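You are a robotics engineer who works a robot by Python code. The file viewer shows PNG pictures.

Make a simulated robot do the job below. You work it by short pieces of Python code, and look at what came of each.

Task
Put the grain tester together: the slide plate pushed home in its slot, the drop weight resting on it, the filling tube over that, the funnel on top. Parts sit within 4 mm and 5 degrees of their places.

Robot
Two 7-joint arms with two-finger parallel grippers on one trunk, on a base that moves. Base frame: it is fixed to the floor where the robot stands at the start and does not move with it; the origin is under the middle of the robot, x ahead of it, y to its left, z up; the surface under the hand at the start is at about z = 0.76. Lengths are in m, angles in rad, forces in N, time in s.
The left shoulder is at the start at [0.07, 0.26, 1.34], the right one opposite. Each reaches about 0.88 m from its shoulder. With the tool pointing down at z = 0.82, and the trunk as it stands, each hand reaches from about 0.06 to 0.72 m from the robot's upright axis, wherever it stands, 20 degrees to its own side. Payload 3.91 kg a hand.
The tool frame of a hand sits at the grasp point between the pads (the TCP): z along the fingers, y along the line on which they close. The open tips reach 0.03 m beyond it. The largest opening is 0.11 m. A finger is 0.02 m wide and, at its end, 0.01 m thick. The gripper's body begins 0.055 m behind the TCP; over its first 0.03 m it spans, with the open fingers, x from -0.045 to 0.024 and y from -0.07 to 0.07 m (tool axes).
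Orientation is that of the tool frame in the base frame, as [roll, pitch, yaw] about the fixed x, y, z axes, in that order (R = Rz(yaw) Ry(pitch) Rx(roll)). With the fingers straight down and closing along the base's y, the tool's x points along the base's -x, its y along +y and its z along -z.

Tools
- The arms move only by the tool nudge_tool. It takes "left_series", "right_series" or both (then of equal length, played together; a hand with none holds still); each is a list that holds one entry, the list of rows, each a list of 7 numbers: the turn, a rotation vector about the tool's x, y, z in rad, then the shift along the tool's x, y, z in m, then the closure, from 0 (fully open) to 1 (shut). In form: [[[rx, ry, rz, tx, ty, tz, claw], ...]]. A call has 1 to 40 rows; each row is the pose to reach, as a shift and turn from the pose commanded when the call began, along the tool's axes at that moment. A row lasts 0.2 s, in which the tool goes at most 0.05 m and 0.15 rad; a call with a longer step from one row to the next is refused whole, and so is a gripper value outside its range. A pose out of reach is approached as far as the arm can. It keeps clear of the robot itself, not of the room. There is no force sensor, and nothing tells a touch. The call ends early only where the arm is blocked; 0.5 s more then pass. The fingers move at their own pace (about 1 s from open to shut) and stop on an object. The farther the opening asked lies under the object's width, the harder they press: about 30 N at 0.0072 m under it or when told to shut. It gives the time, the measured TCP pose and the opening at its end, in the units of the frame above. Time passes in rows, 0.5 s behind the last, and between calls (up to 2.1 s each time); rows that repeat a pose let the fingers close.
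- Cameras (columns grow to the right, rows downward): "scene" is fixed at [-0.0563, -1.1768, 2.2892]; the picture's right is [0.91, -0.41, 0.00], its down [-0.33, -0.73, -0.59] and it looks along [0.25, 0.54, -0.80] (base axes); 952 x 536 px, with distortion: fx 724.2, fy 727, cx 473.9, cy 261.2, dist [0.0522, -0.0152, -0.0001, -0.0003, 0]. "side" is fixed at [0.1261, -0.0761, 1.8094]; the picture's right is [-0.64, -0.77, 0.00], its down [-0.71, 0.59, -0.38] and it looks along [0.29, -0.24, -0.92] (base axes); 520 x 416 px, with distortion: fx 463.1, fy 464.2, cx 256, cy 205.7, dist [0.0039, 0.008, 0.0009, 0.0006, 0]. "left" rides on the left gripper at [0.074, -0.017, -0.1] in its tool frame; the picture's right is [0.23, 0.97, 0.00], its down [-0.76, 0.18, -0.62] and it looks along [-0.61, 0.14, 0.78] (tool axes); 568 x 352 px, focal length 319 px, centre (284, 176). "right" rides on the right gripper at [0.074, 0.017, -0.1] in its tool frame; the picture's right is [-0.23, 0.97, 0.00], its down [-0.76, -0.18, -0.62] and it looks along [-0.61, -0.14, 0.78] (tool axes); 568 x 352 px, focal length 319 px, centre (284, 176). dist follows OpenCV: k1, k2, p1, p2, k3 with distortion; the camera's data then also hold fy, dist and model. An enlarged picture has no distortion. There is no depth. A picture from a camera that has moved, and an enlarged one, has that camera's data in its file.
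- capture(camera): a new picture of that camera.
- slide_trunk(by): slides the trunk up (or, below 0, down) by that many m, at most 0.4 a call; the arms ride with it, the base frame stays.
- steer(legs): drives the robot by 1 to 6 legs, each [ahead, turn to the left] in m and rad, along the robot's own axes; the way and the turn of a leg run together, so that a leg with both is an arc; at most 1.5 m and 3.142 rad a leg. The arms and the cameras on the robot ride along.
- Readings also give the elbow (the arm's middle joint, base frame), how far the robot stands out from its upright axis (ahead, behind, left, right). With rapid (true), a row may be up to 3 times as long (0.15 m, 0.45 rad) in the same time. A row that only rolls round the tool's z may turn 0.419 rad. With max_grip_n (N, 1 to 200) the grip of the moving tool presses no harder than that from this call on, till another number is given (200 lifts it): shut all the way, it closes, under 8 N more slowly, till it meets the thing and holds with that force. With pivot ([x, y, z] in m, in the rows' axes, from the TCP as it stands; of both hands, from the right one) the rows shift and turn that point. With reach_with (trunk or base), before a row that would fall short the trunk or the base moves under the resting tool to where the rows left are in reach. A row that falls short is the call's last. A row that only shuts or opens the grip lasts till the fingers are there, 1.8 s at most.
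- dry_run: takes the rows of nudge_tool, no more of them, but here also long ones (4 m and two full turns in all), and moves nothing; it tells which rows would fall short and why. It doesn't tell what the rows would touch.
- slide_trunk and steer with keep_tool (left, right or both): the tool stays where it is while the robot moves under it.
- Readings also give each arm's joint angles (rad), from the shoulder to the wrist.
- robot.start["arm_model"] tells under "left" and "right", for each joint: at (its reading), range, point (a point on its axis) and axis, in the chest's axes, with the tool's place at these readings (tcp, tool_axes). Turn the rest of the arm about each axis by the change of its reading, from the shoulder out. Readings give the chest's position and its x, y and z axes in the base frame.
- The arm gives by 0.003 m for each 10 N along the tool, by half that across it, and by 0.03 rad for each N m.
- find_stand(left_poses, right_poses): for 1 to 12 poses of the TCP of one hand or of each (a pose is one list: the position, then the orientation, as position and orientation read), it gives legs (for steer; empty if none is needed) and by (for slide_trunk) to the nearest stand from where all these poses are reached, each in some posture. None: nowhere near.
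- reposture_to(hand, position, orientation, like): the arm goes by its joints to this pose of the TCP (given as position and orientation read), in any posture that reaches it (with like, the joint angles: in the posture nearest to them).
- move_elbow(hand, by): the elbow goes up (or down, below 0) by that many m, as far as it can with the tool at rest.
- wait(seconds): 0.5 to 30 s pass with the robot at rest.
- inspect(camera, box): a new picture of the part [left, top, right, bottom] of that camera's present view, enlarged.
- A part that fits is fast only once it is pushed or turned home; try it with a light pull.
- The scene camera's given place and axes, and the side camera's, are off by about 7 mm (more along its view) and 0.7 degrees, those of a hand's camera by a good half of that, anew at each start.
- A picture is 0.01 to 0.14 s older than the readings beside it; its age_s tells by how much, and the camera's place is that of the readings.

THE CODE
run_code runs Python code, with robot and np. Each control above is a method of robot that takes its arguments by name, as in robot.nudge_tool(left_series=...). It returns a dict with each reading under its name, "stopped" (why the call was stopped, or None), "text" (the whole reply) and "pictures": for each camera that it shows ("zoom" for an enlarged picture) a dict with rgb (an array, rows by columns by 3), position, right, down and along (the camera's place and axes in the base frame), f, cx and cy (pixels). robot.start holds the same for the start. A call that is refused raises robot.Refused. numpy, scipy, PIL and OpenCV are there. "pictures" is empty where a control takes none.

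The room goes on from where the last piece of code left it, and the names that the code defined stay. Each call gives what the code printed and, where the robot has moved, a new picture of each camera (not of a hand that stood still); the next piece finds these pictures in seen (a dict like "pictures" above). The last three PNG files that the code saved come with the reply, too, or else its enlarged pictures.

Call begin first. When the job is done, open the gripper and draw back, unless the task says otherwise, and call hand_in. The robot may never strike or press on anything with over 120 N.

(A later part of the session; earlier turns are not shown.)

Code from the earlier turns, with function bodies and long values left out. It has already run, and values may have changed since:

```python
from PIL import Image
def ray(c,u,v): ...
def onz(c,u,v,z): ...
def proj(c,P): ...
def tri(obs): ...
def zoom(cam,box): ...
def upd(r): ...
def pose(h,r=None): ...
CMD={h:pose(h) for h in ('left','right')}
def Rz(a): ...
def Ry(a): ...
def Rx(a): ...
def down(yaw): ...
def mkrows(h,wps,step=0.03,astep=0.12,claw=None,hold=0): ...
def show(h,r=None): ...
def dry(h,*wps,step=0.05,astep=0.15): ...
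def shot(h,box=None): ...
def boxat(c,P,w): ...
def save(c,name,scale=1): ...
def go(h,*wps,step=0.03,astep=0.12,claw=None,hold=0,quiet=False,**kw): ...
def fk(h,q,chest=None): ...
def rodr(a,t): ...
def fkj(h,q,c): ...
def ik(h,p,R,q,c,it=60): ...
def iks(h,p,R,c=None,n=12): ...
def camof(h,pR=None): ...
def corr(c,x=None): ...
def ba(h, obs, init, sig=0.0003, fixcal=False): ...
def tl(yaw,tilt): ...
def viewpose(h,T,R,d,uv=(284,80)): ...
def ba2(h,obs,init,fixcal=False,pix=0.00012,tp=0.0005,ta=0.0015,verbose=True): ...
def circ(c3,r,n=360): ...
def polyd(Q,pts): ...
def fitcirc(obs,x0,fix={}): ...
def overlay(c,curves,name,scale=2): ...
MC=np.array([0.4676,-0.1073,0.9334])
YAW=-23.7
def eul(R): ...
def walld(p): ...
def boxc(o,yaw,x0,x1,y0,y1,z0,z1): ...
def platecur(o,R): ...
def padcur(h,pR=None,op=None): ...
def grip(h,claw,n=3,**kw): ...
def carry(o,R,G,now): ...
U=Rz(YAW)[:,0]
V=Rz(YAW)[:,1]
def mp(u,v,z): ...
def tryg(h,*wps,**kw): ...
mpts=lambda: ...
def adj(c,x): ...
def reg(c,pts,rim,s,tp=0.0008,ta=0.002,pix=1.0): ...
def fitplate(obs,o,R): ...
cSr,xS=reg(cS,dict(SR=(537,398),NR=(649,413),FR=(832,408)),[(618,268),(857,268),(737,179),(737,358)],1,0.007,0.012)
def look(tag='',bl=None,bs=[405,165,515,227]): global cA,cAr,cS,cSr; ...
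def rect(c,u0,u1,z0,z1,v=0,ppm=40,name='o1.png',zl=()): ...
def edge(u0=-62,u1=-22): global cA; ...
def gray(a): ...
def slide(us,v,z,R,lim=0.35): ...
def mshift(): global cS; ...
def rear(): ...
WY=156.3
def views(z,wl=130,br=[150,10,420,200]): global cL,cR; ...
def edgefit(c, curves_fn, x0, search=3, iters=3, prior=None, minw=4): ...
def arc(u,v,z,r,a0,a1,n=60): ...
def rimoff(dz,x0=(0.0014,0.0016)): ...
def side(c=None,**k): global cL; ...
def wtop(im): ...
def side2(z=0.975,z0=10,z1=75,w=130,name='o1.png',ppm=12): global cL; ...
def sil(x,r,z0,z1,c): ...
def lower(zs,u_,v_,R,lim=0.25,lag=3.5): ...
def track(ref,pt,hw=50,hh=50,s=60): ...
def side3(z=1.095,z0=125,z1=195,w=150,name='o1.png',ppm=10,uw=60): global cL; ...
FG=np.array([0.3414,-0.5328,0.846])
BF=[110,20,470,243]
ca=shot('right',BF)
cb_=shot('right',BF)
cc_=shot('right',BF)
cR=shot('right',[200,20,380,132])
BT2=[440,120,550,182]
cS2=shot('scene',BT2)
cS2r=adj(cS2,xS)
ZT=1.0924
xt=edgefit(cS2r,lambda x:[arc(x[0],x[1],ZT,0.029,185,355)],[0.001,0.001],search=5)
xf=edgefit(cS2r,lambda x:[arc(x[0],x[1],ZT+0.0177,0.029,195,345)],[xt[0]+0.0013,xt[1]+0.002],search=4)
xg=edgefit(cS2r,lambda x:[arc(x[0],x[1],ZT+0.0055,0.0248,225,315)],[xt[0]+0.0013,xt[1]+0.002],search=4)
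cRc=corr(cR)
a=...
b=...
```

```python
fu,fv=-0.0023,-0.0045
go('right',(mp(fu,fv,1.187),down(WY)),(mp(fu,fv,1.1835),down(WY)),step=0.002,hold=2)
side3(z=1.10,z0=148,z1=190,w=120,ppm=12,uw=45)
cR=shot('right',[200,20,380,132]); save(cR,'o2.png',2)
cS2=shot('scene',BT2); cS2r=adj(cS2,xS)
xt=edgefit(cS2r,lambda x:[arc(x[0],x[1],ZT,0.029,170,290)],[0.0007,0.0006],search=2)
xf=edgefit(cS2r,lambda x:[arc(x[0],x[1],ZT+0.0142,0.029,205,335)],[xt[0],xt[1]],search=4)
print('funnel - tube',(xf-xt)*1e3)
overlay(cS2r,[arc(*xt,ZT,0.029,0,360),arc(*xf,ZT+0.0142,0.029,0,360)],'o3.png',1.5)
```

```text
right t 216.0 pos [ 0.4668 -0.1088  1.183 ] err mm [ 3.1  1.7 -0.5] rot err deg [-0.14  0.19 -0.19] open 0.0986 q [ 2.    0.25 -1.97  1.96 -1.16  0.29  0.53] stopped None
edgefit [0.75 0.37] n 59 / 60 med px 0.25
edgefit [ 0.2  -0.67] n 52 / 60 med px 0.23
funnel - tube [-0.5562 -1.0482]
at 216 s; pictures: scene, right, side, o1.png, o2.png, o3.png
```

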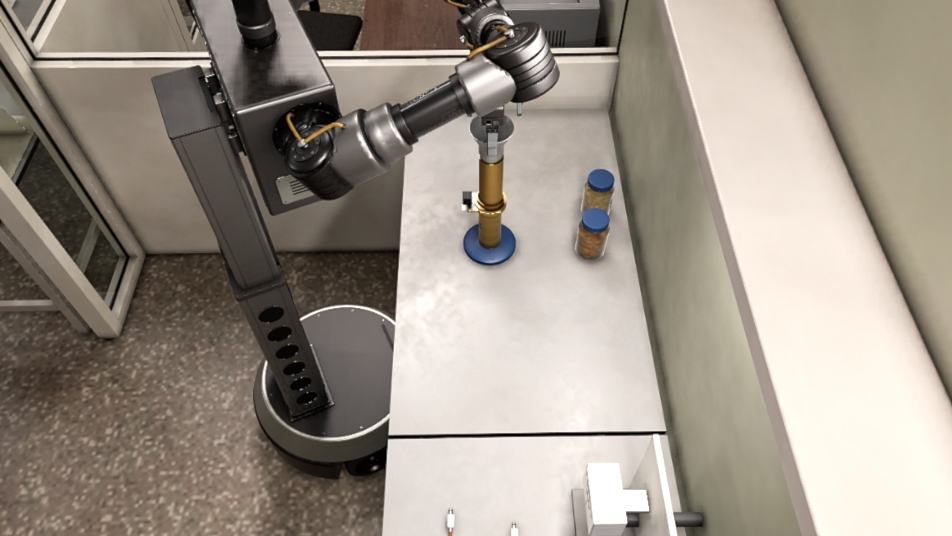

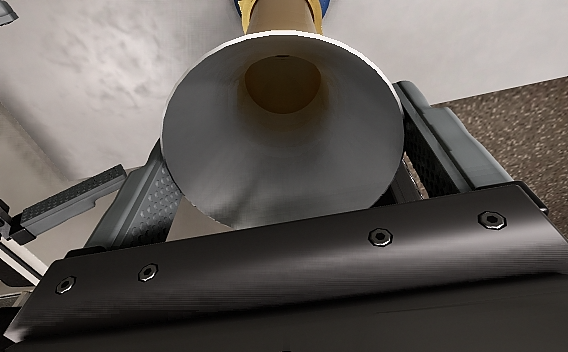

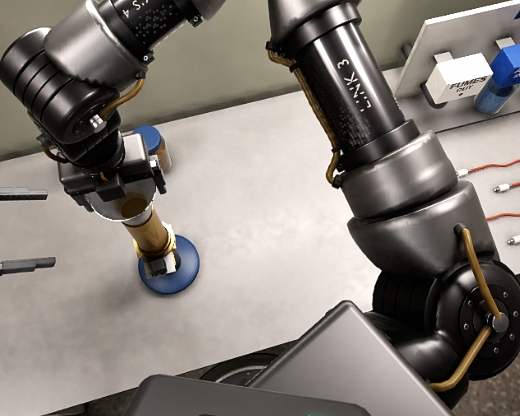

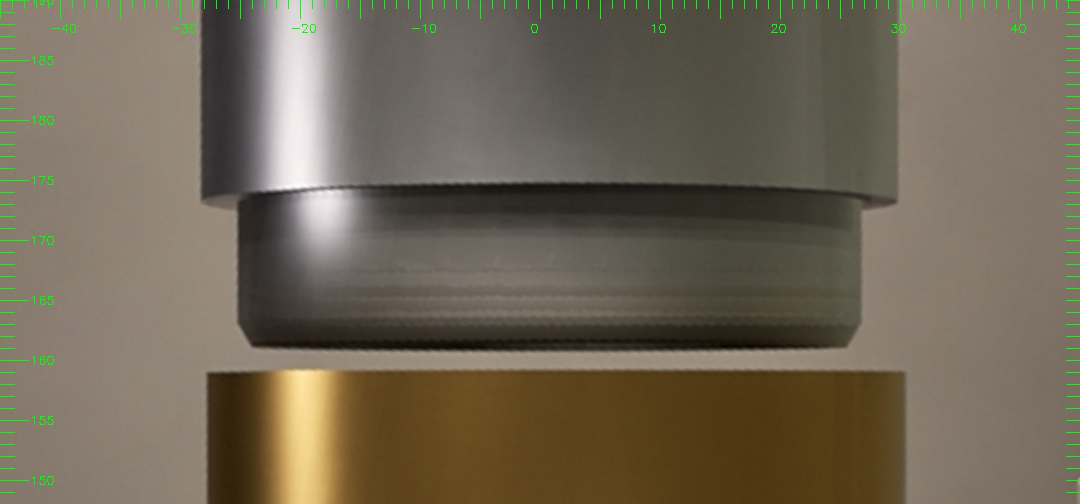

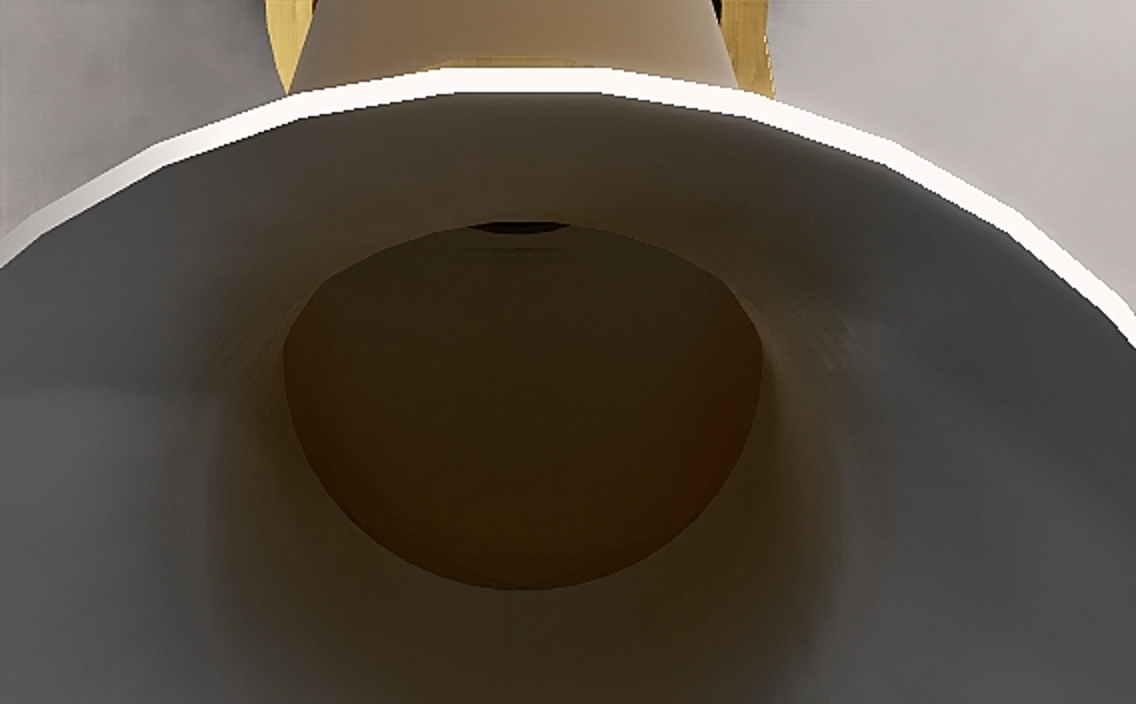

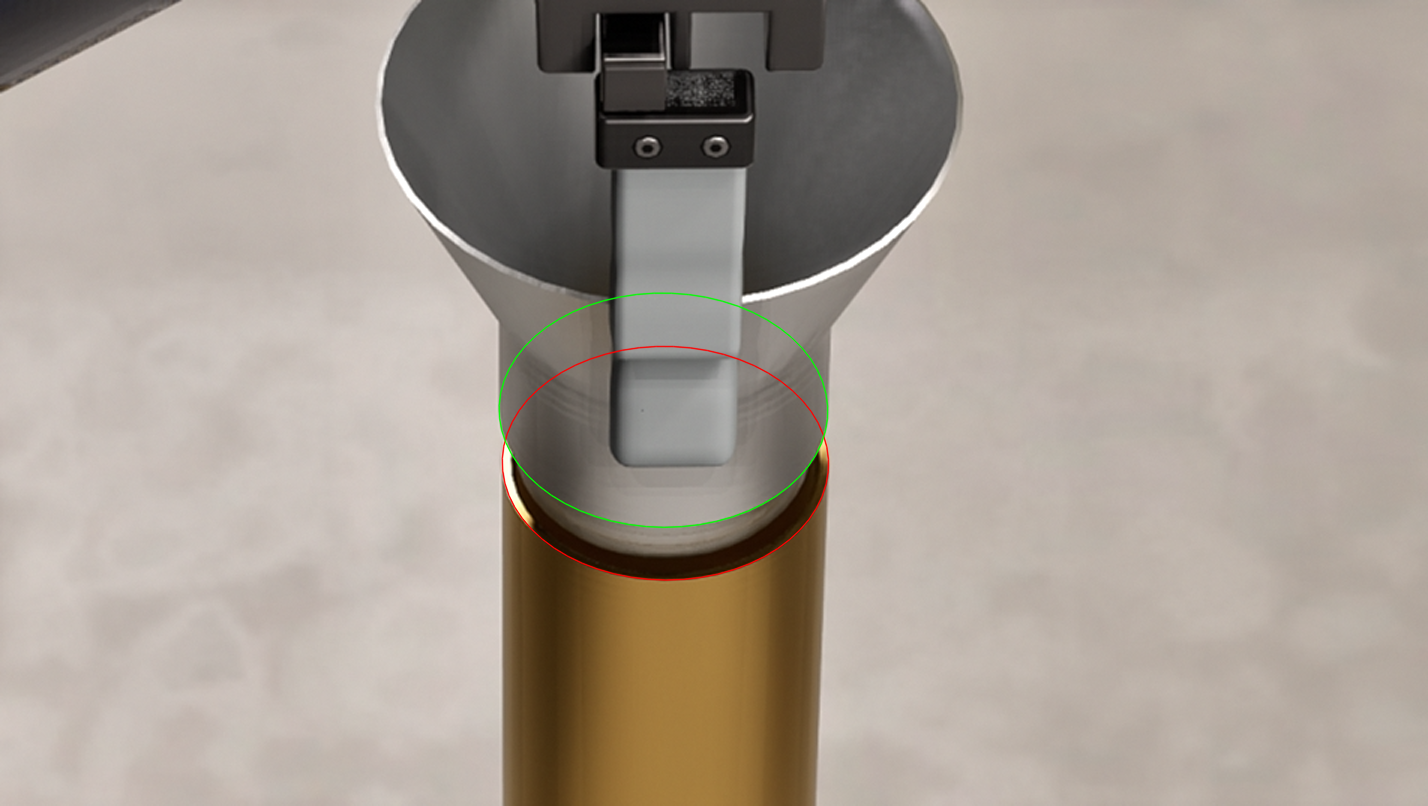

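```python
fu,fv=-0.0019,-0.0038
ims=[]
ok=lower([1.183,1.181,1.179,1.177],fu,fv,down(WY),lag=2.5); ims.append(side3(z=1.10,z0=150,z1=176,w=120,ppm=12,uw=45,name=None))
if ok:
    ok=lower([1.174,1.1715],fu,fv,down(WY),lag=2.5); ims.append(side3(z=1.10,z0=150,z1=176,w=120,ppm=12,uw=45,name=None))
Image.fromarray(np.vstack(ims)).save('o1.png')
```

```text
1.1830 err [ 2.6  2.6 -1. ] measure [0.02 0.  ] 0.98
1.1810 err [ 2.8  3.3 -1.9] measure [0.02 0.  ] 0.98
1.1790 err [ 1.8  2.9 -0.8] measure [0.02 0.  ] 0.98
1.1770 err [ 3.4  3.9 -1.8] measure [0.02 0.  ] 0.98
1.1740 err [ 1.4  2.4 -1.5] measure [0.02 0.  ] 0.98
1.1715 err [3.2 4.6 0.3] measure [0.02 0.  ] 0.98
at 221 s; pictures: scene, right, side, o1.png
```

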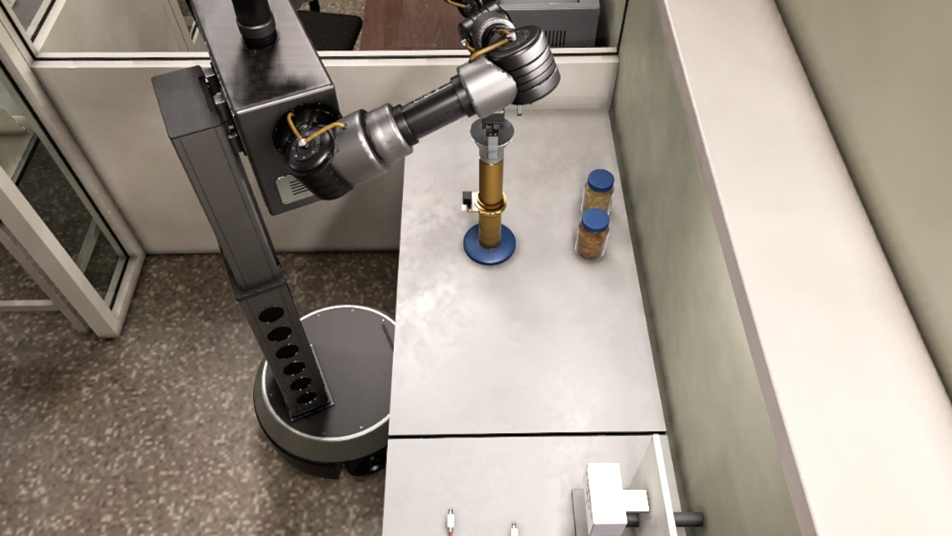

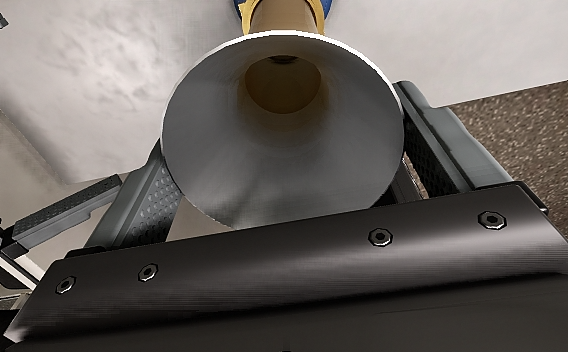

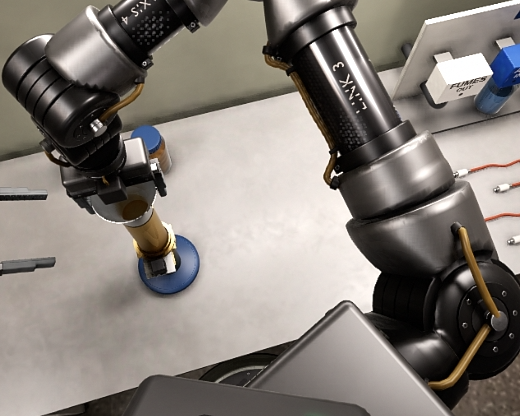

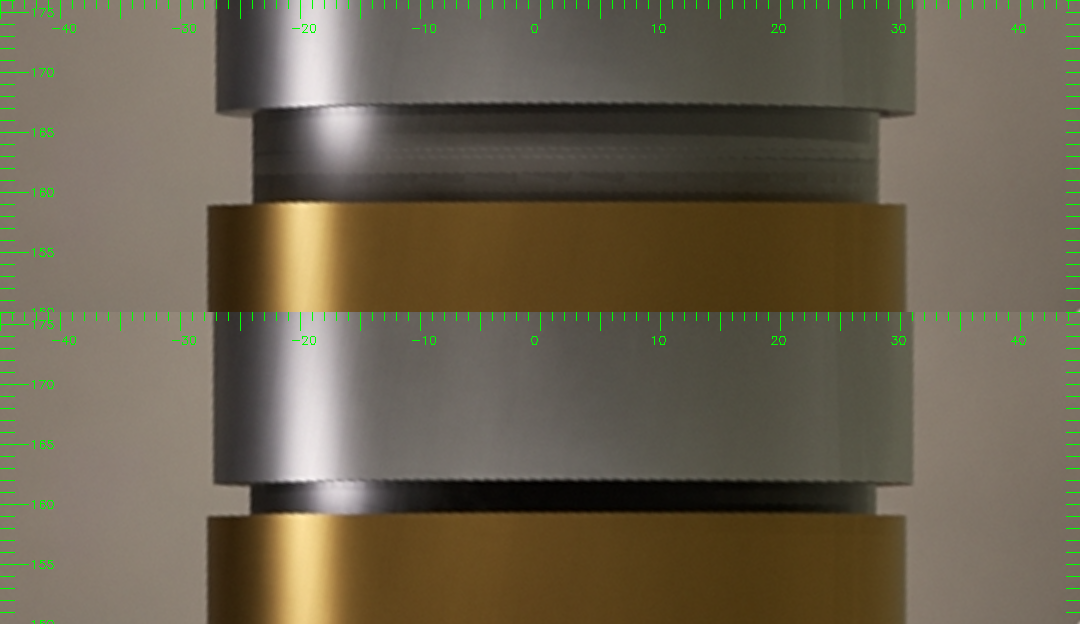

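```python
ims=[]
fu,fv=-0.0023,-0.0041
ok=lower([1.170,1.1685],fu,fv,down(WY),lag=2.8); ims.append(side3(z=1.10,z0=150,z1=170,w=120,ppm=12,uw=45,name=None))
grip('right',0.0,3); ims.append(side3(z=1.10,z0=150,z1=170,w=120,ppm=12,uw=45,name=None))
save(shot('right',BF),'o2.png',1.5)
tryg('right',(mp(fu,fv,1.205),None),(mp(fu,fv,1.25),None),step=0.007,hold=1)
ims.append(side3(z=1.10,z0=150,z1=170,w=120,ppm=12,uw=45,name=None))
Image.fromarray(np.vstack(ims)).save('o1.png'); print(mshift(),rear())
```

```text
1.1700 err [ 2.4  3.1 -1.5] measure [0.02 0.  ] 0.98
1.1685 err [2.4 2.9 0. ] measure [0.02 0.  ] 0.98
right t 223.7 pos [ 0.4678 -0.1078  1.169 ] err mm [4.  2.3 0.5] rot err deg [-0.19  0.08 -0.31] open 0.1102 q [ 1.97  0.25 -1.98  1.96 -1.15  0.25  0.53] stopped None
right t 226.8 pos [ 0.467  -0.1071  1.2504] err mm [3.2 3.  0.4] rot err deg [-0.19  0.08 -0.31] open 0.1102 q [ 2.13  0.26 -1.91  1.94 -1.21  0.44  0.51] stopped None
(array([0.0194, 0.0053]), np.float32(0.9772914)) 490.2980505526066
at 227 s; pictures: scene, right, side, o2.png, o1.png
```

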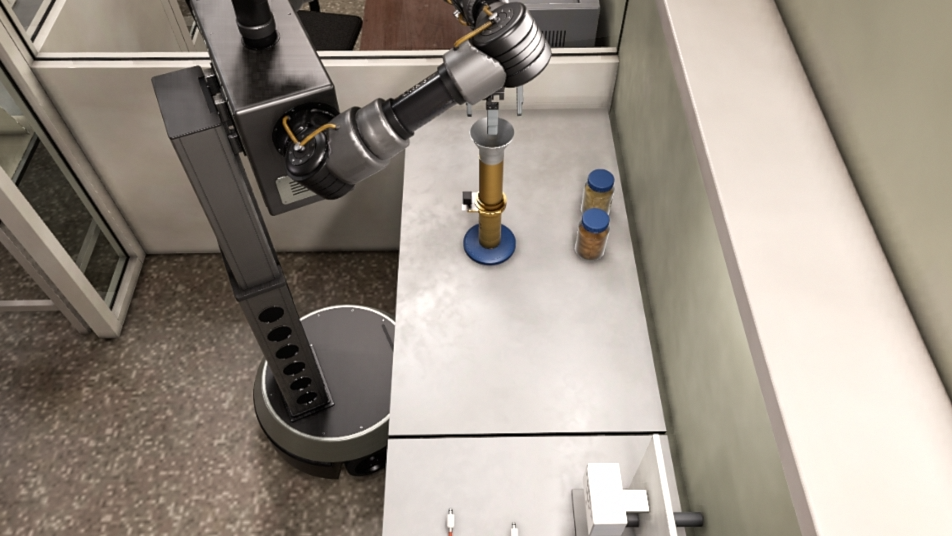

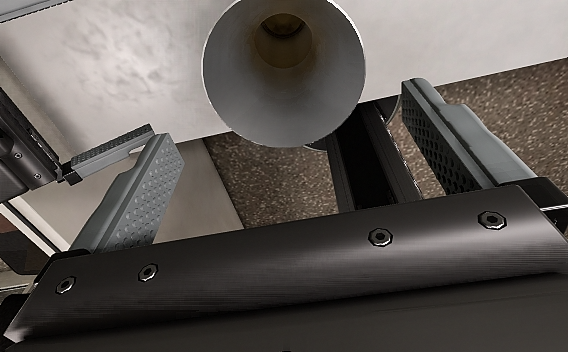

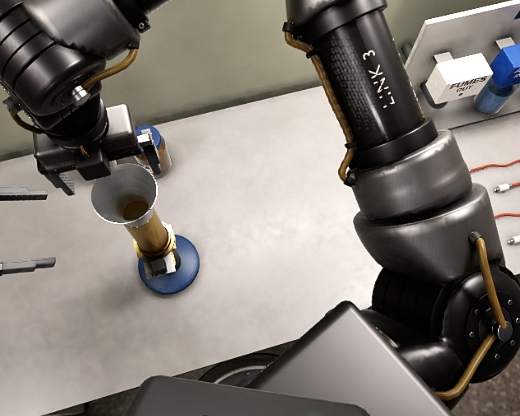

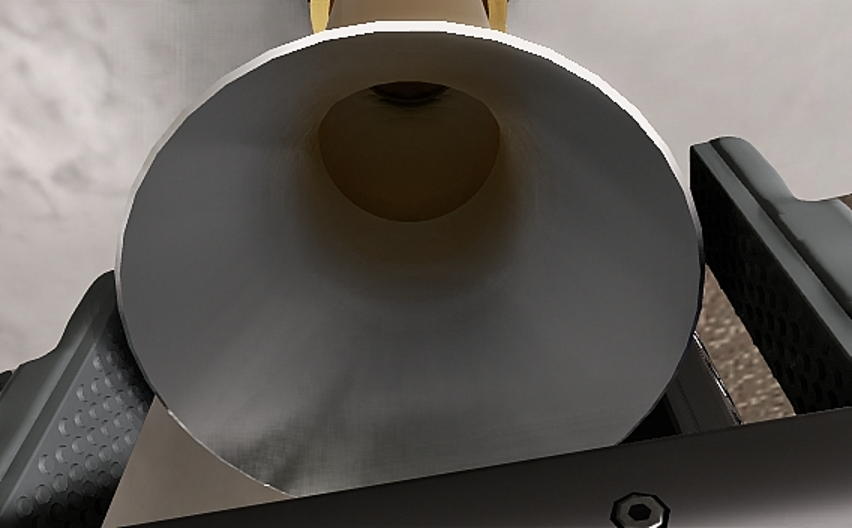

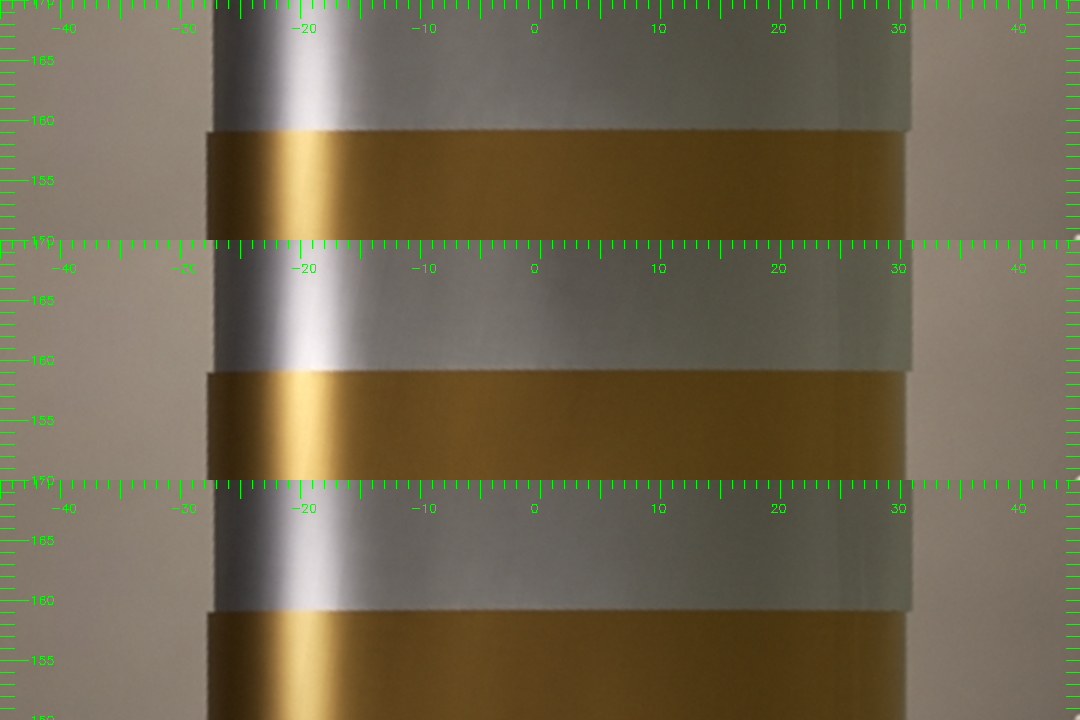

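```python
tryg('right',([0.44,-0.30,1.255],None),([0.42,-0.40,1.20],None),step=0.025)
p,R=CMD['left']
tryg('left',(p+U*0.036+np.array([0,0,-0.153]),R),step=0.02,hold=2)
cW=shot('left',boxat(camof('left'),mp(0.03,0.02,0.935),95)); rect(corr(cW),10,45,-6,10,v=20,ppm=30,name='o1.png')
p,R=CMD['left']
tryg('left',(p+V*0.07-U*0.07+np.array([0,0,0.14]),tl(YAW-90,50)),step=0.025,hold=1)
upd(robot.wait(seconds=2))
print(mshift(),rear())
save(shot('scene',[350,110,640,275]),'o2.png',1.3)
cf=corr(shot('left')); rect(cf,-90,90,-120,240,ppm=2.5,name='o3.png')
```

```text
right t 229.9 pos [ 0.423 -0.398  1.201] err mm [3. 2. 1.] rot err deg [-0.14  0.19 -0.31] open 0.1102 q [ 2.27  0.98 -2.26  2.15 -1.31  0.26 -0.08] stopped None
left t 232.3 pos [0.5788 0.027  0.9511] err mm [ 2.9 -0.4  1.1] rot err deg [ 0.13 -0.01 -0.15] open 0.1101 q [ 1.2   0.06 -2.03  0.54 -0.5   1.18  0.56] stopped None
left t 234.6 pos [0.5429 0.1184 1.0916] err mm [ 3.  -1.2  1.6] rot err deg [ 0.22  0.13 -0.2 ] open 0.1101 q [ 1.49  0.52 -1.84  1.37 -0.8   0.76  0.62] stopped None
(array([8.4 , 0.56]), np.float32(0.527817)) 528.9782159924507
at 237 s; pictures: scene, right, left, side, o1.png, o2.png, o3.png
```

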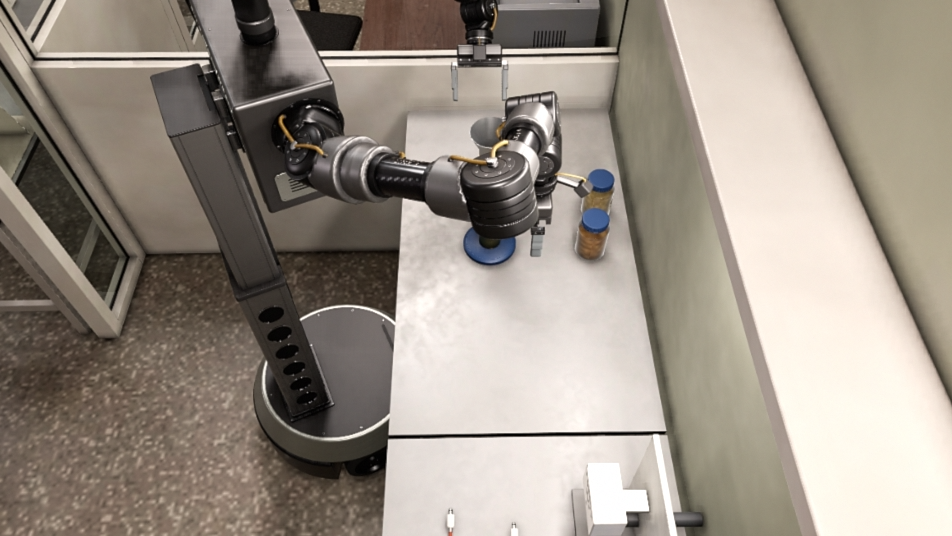

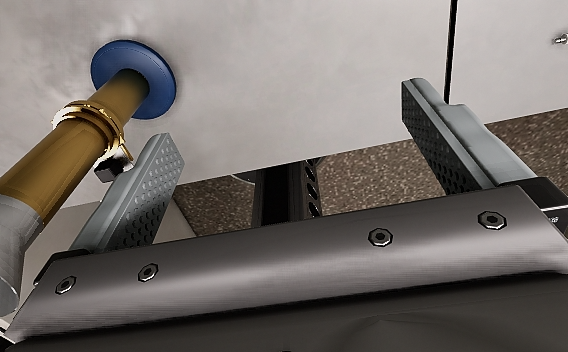

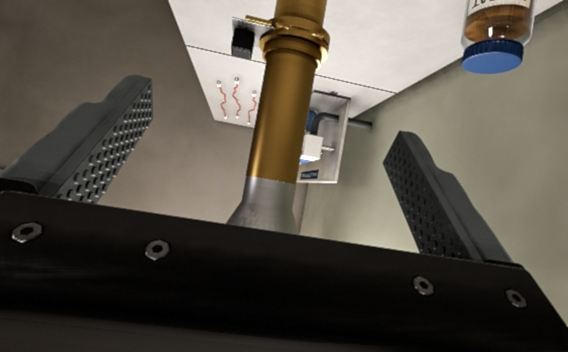

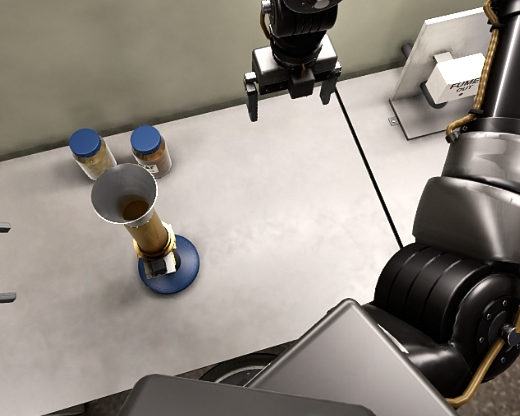

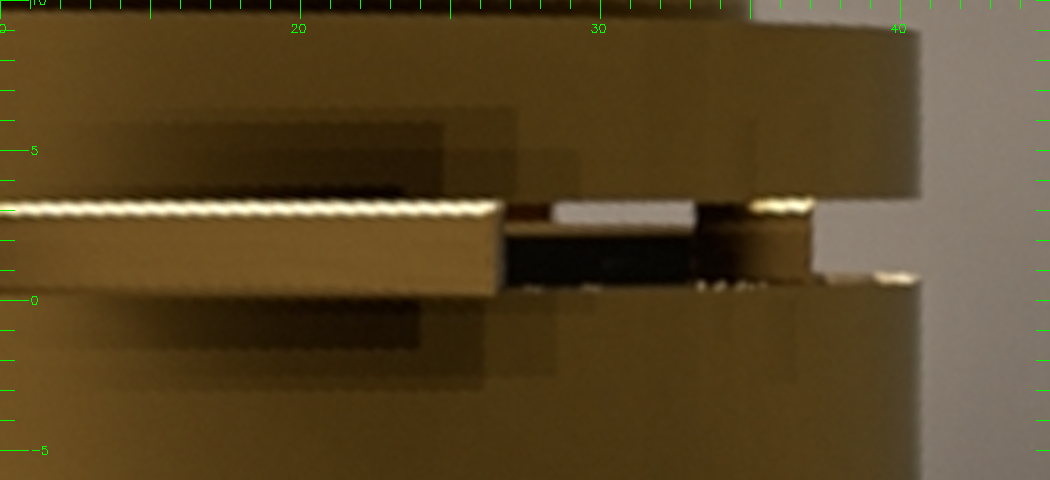

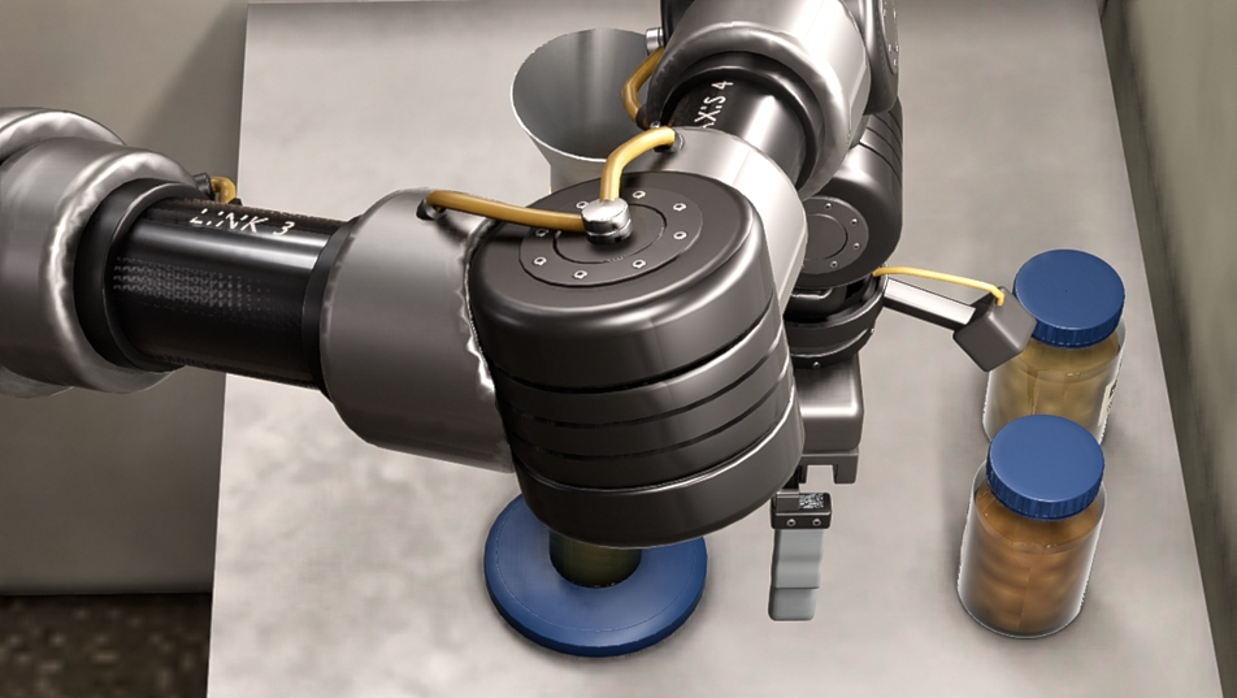

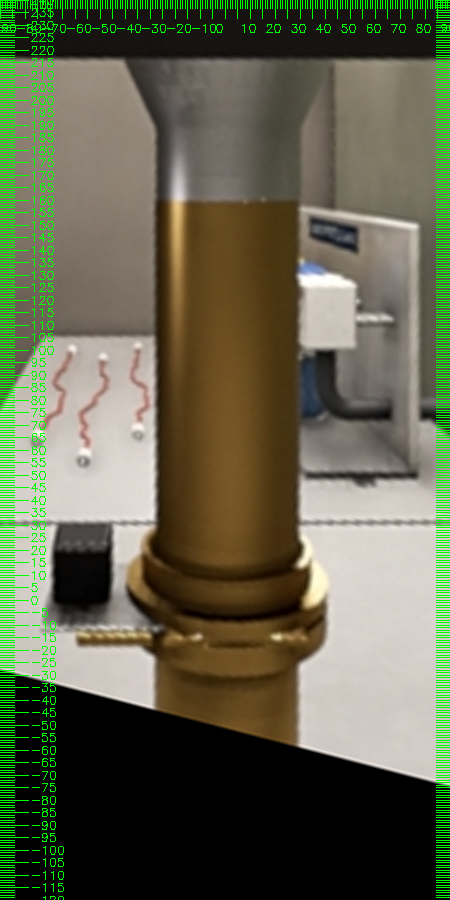

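```python
tryg('right',([0.36,-0.50,1.10],None),([0.32,-0.53,1.03],None),step=0.025,hold=1)
print(mshift(),rear())
save(shot('scene',[350,110,640,275]),'o2.png',1.3)
```

```text
right t 239.4 pos [ 0.3217 -0.5304  1.0322] err mm [ 1.7 -0.4  2.2] rot err deg [-0.19  0.08 -0.31] open 0.1102 q [ 1.88  1.47 -2.28  2.05 -1.2  -0.16 -0.61] stopped None
(array([0.0134, 0.0057]), np.float32(0.9883356)) 490.30366422235966
at 239 s; pictures: scene, right, side, o2.png
```

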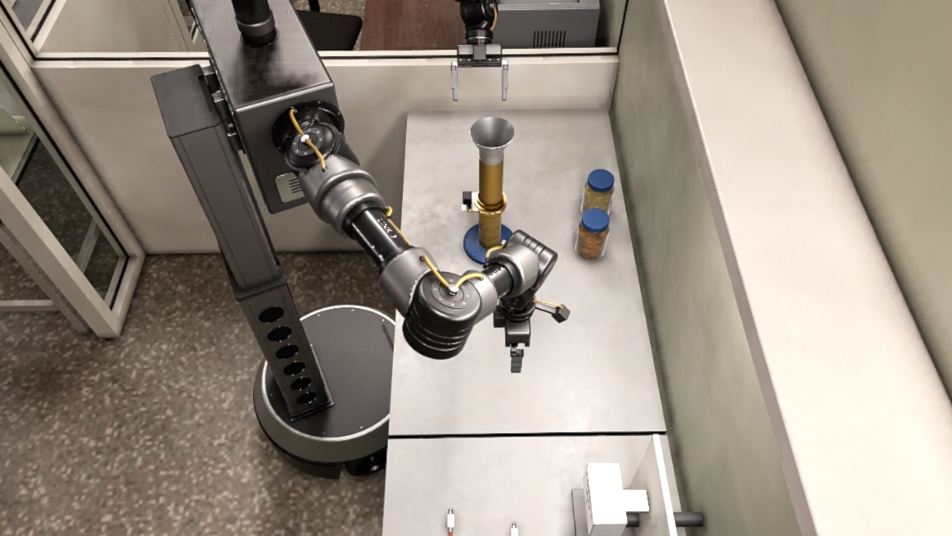

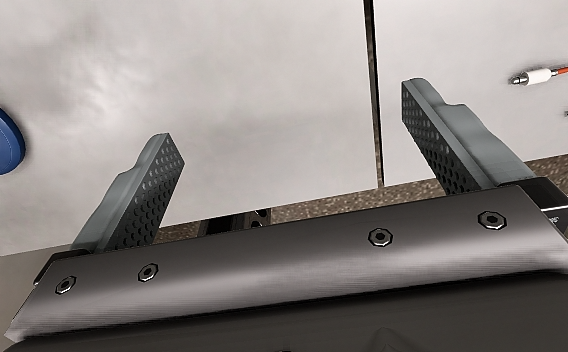

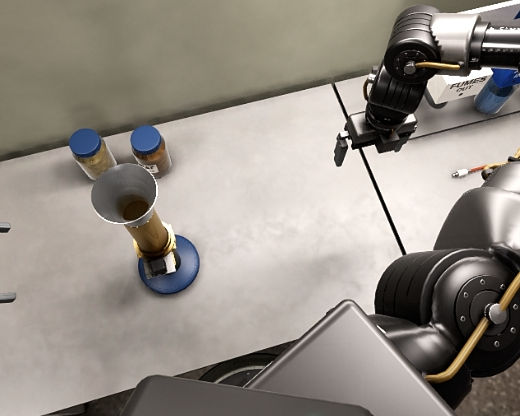

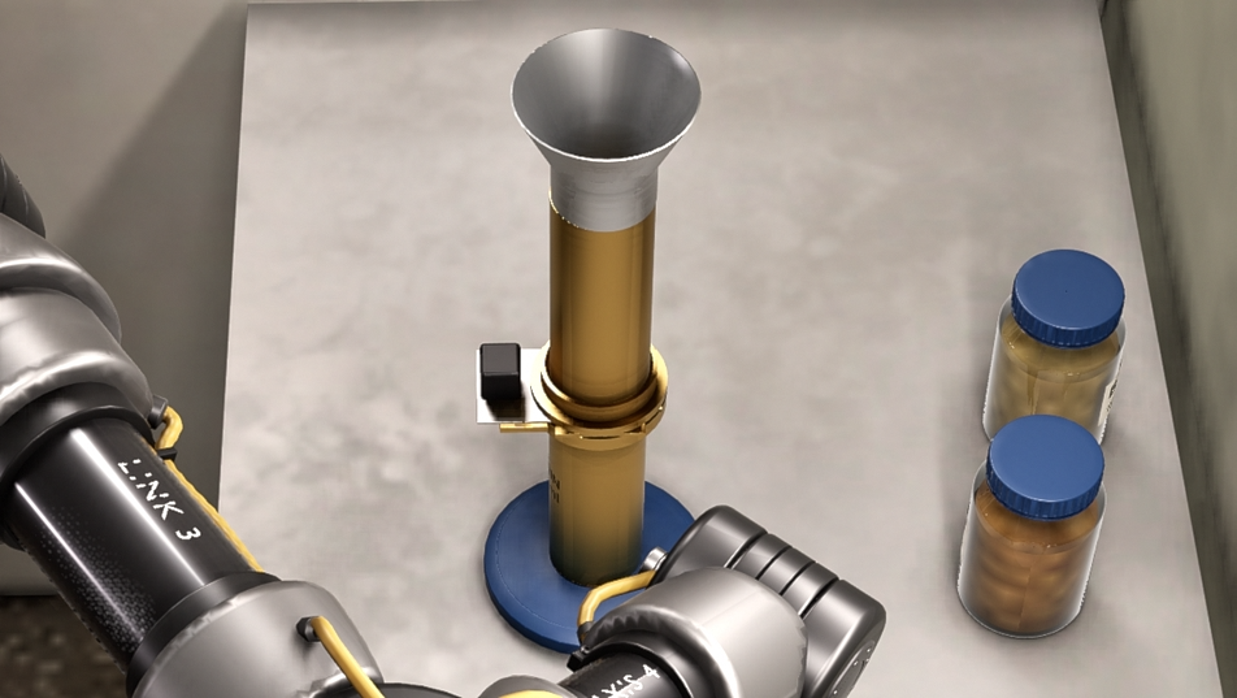

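Request:
hand_in()

```text
Handed in.
```

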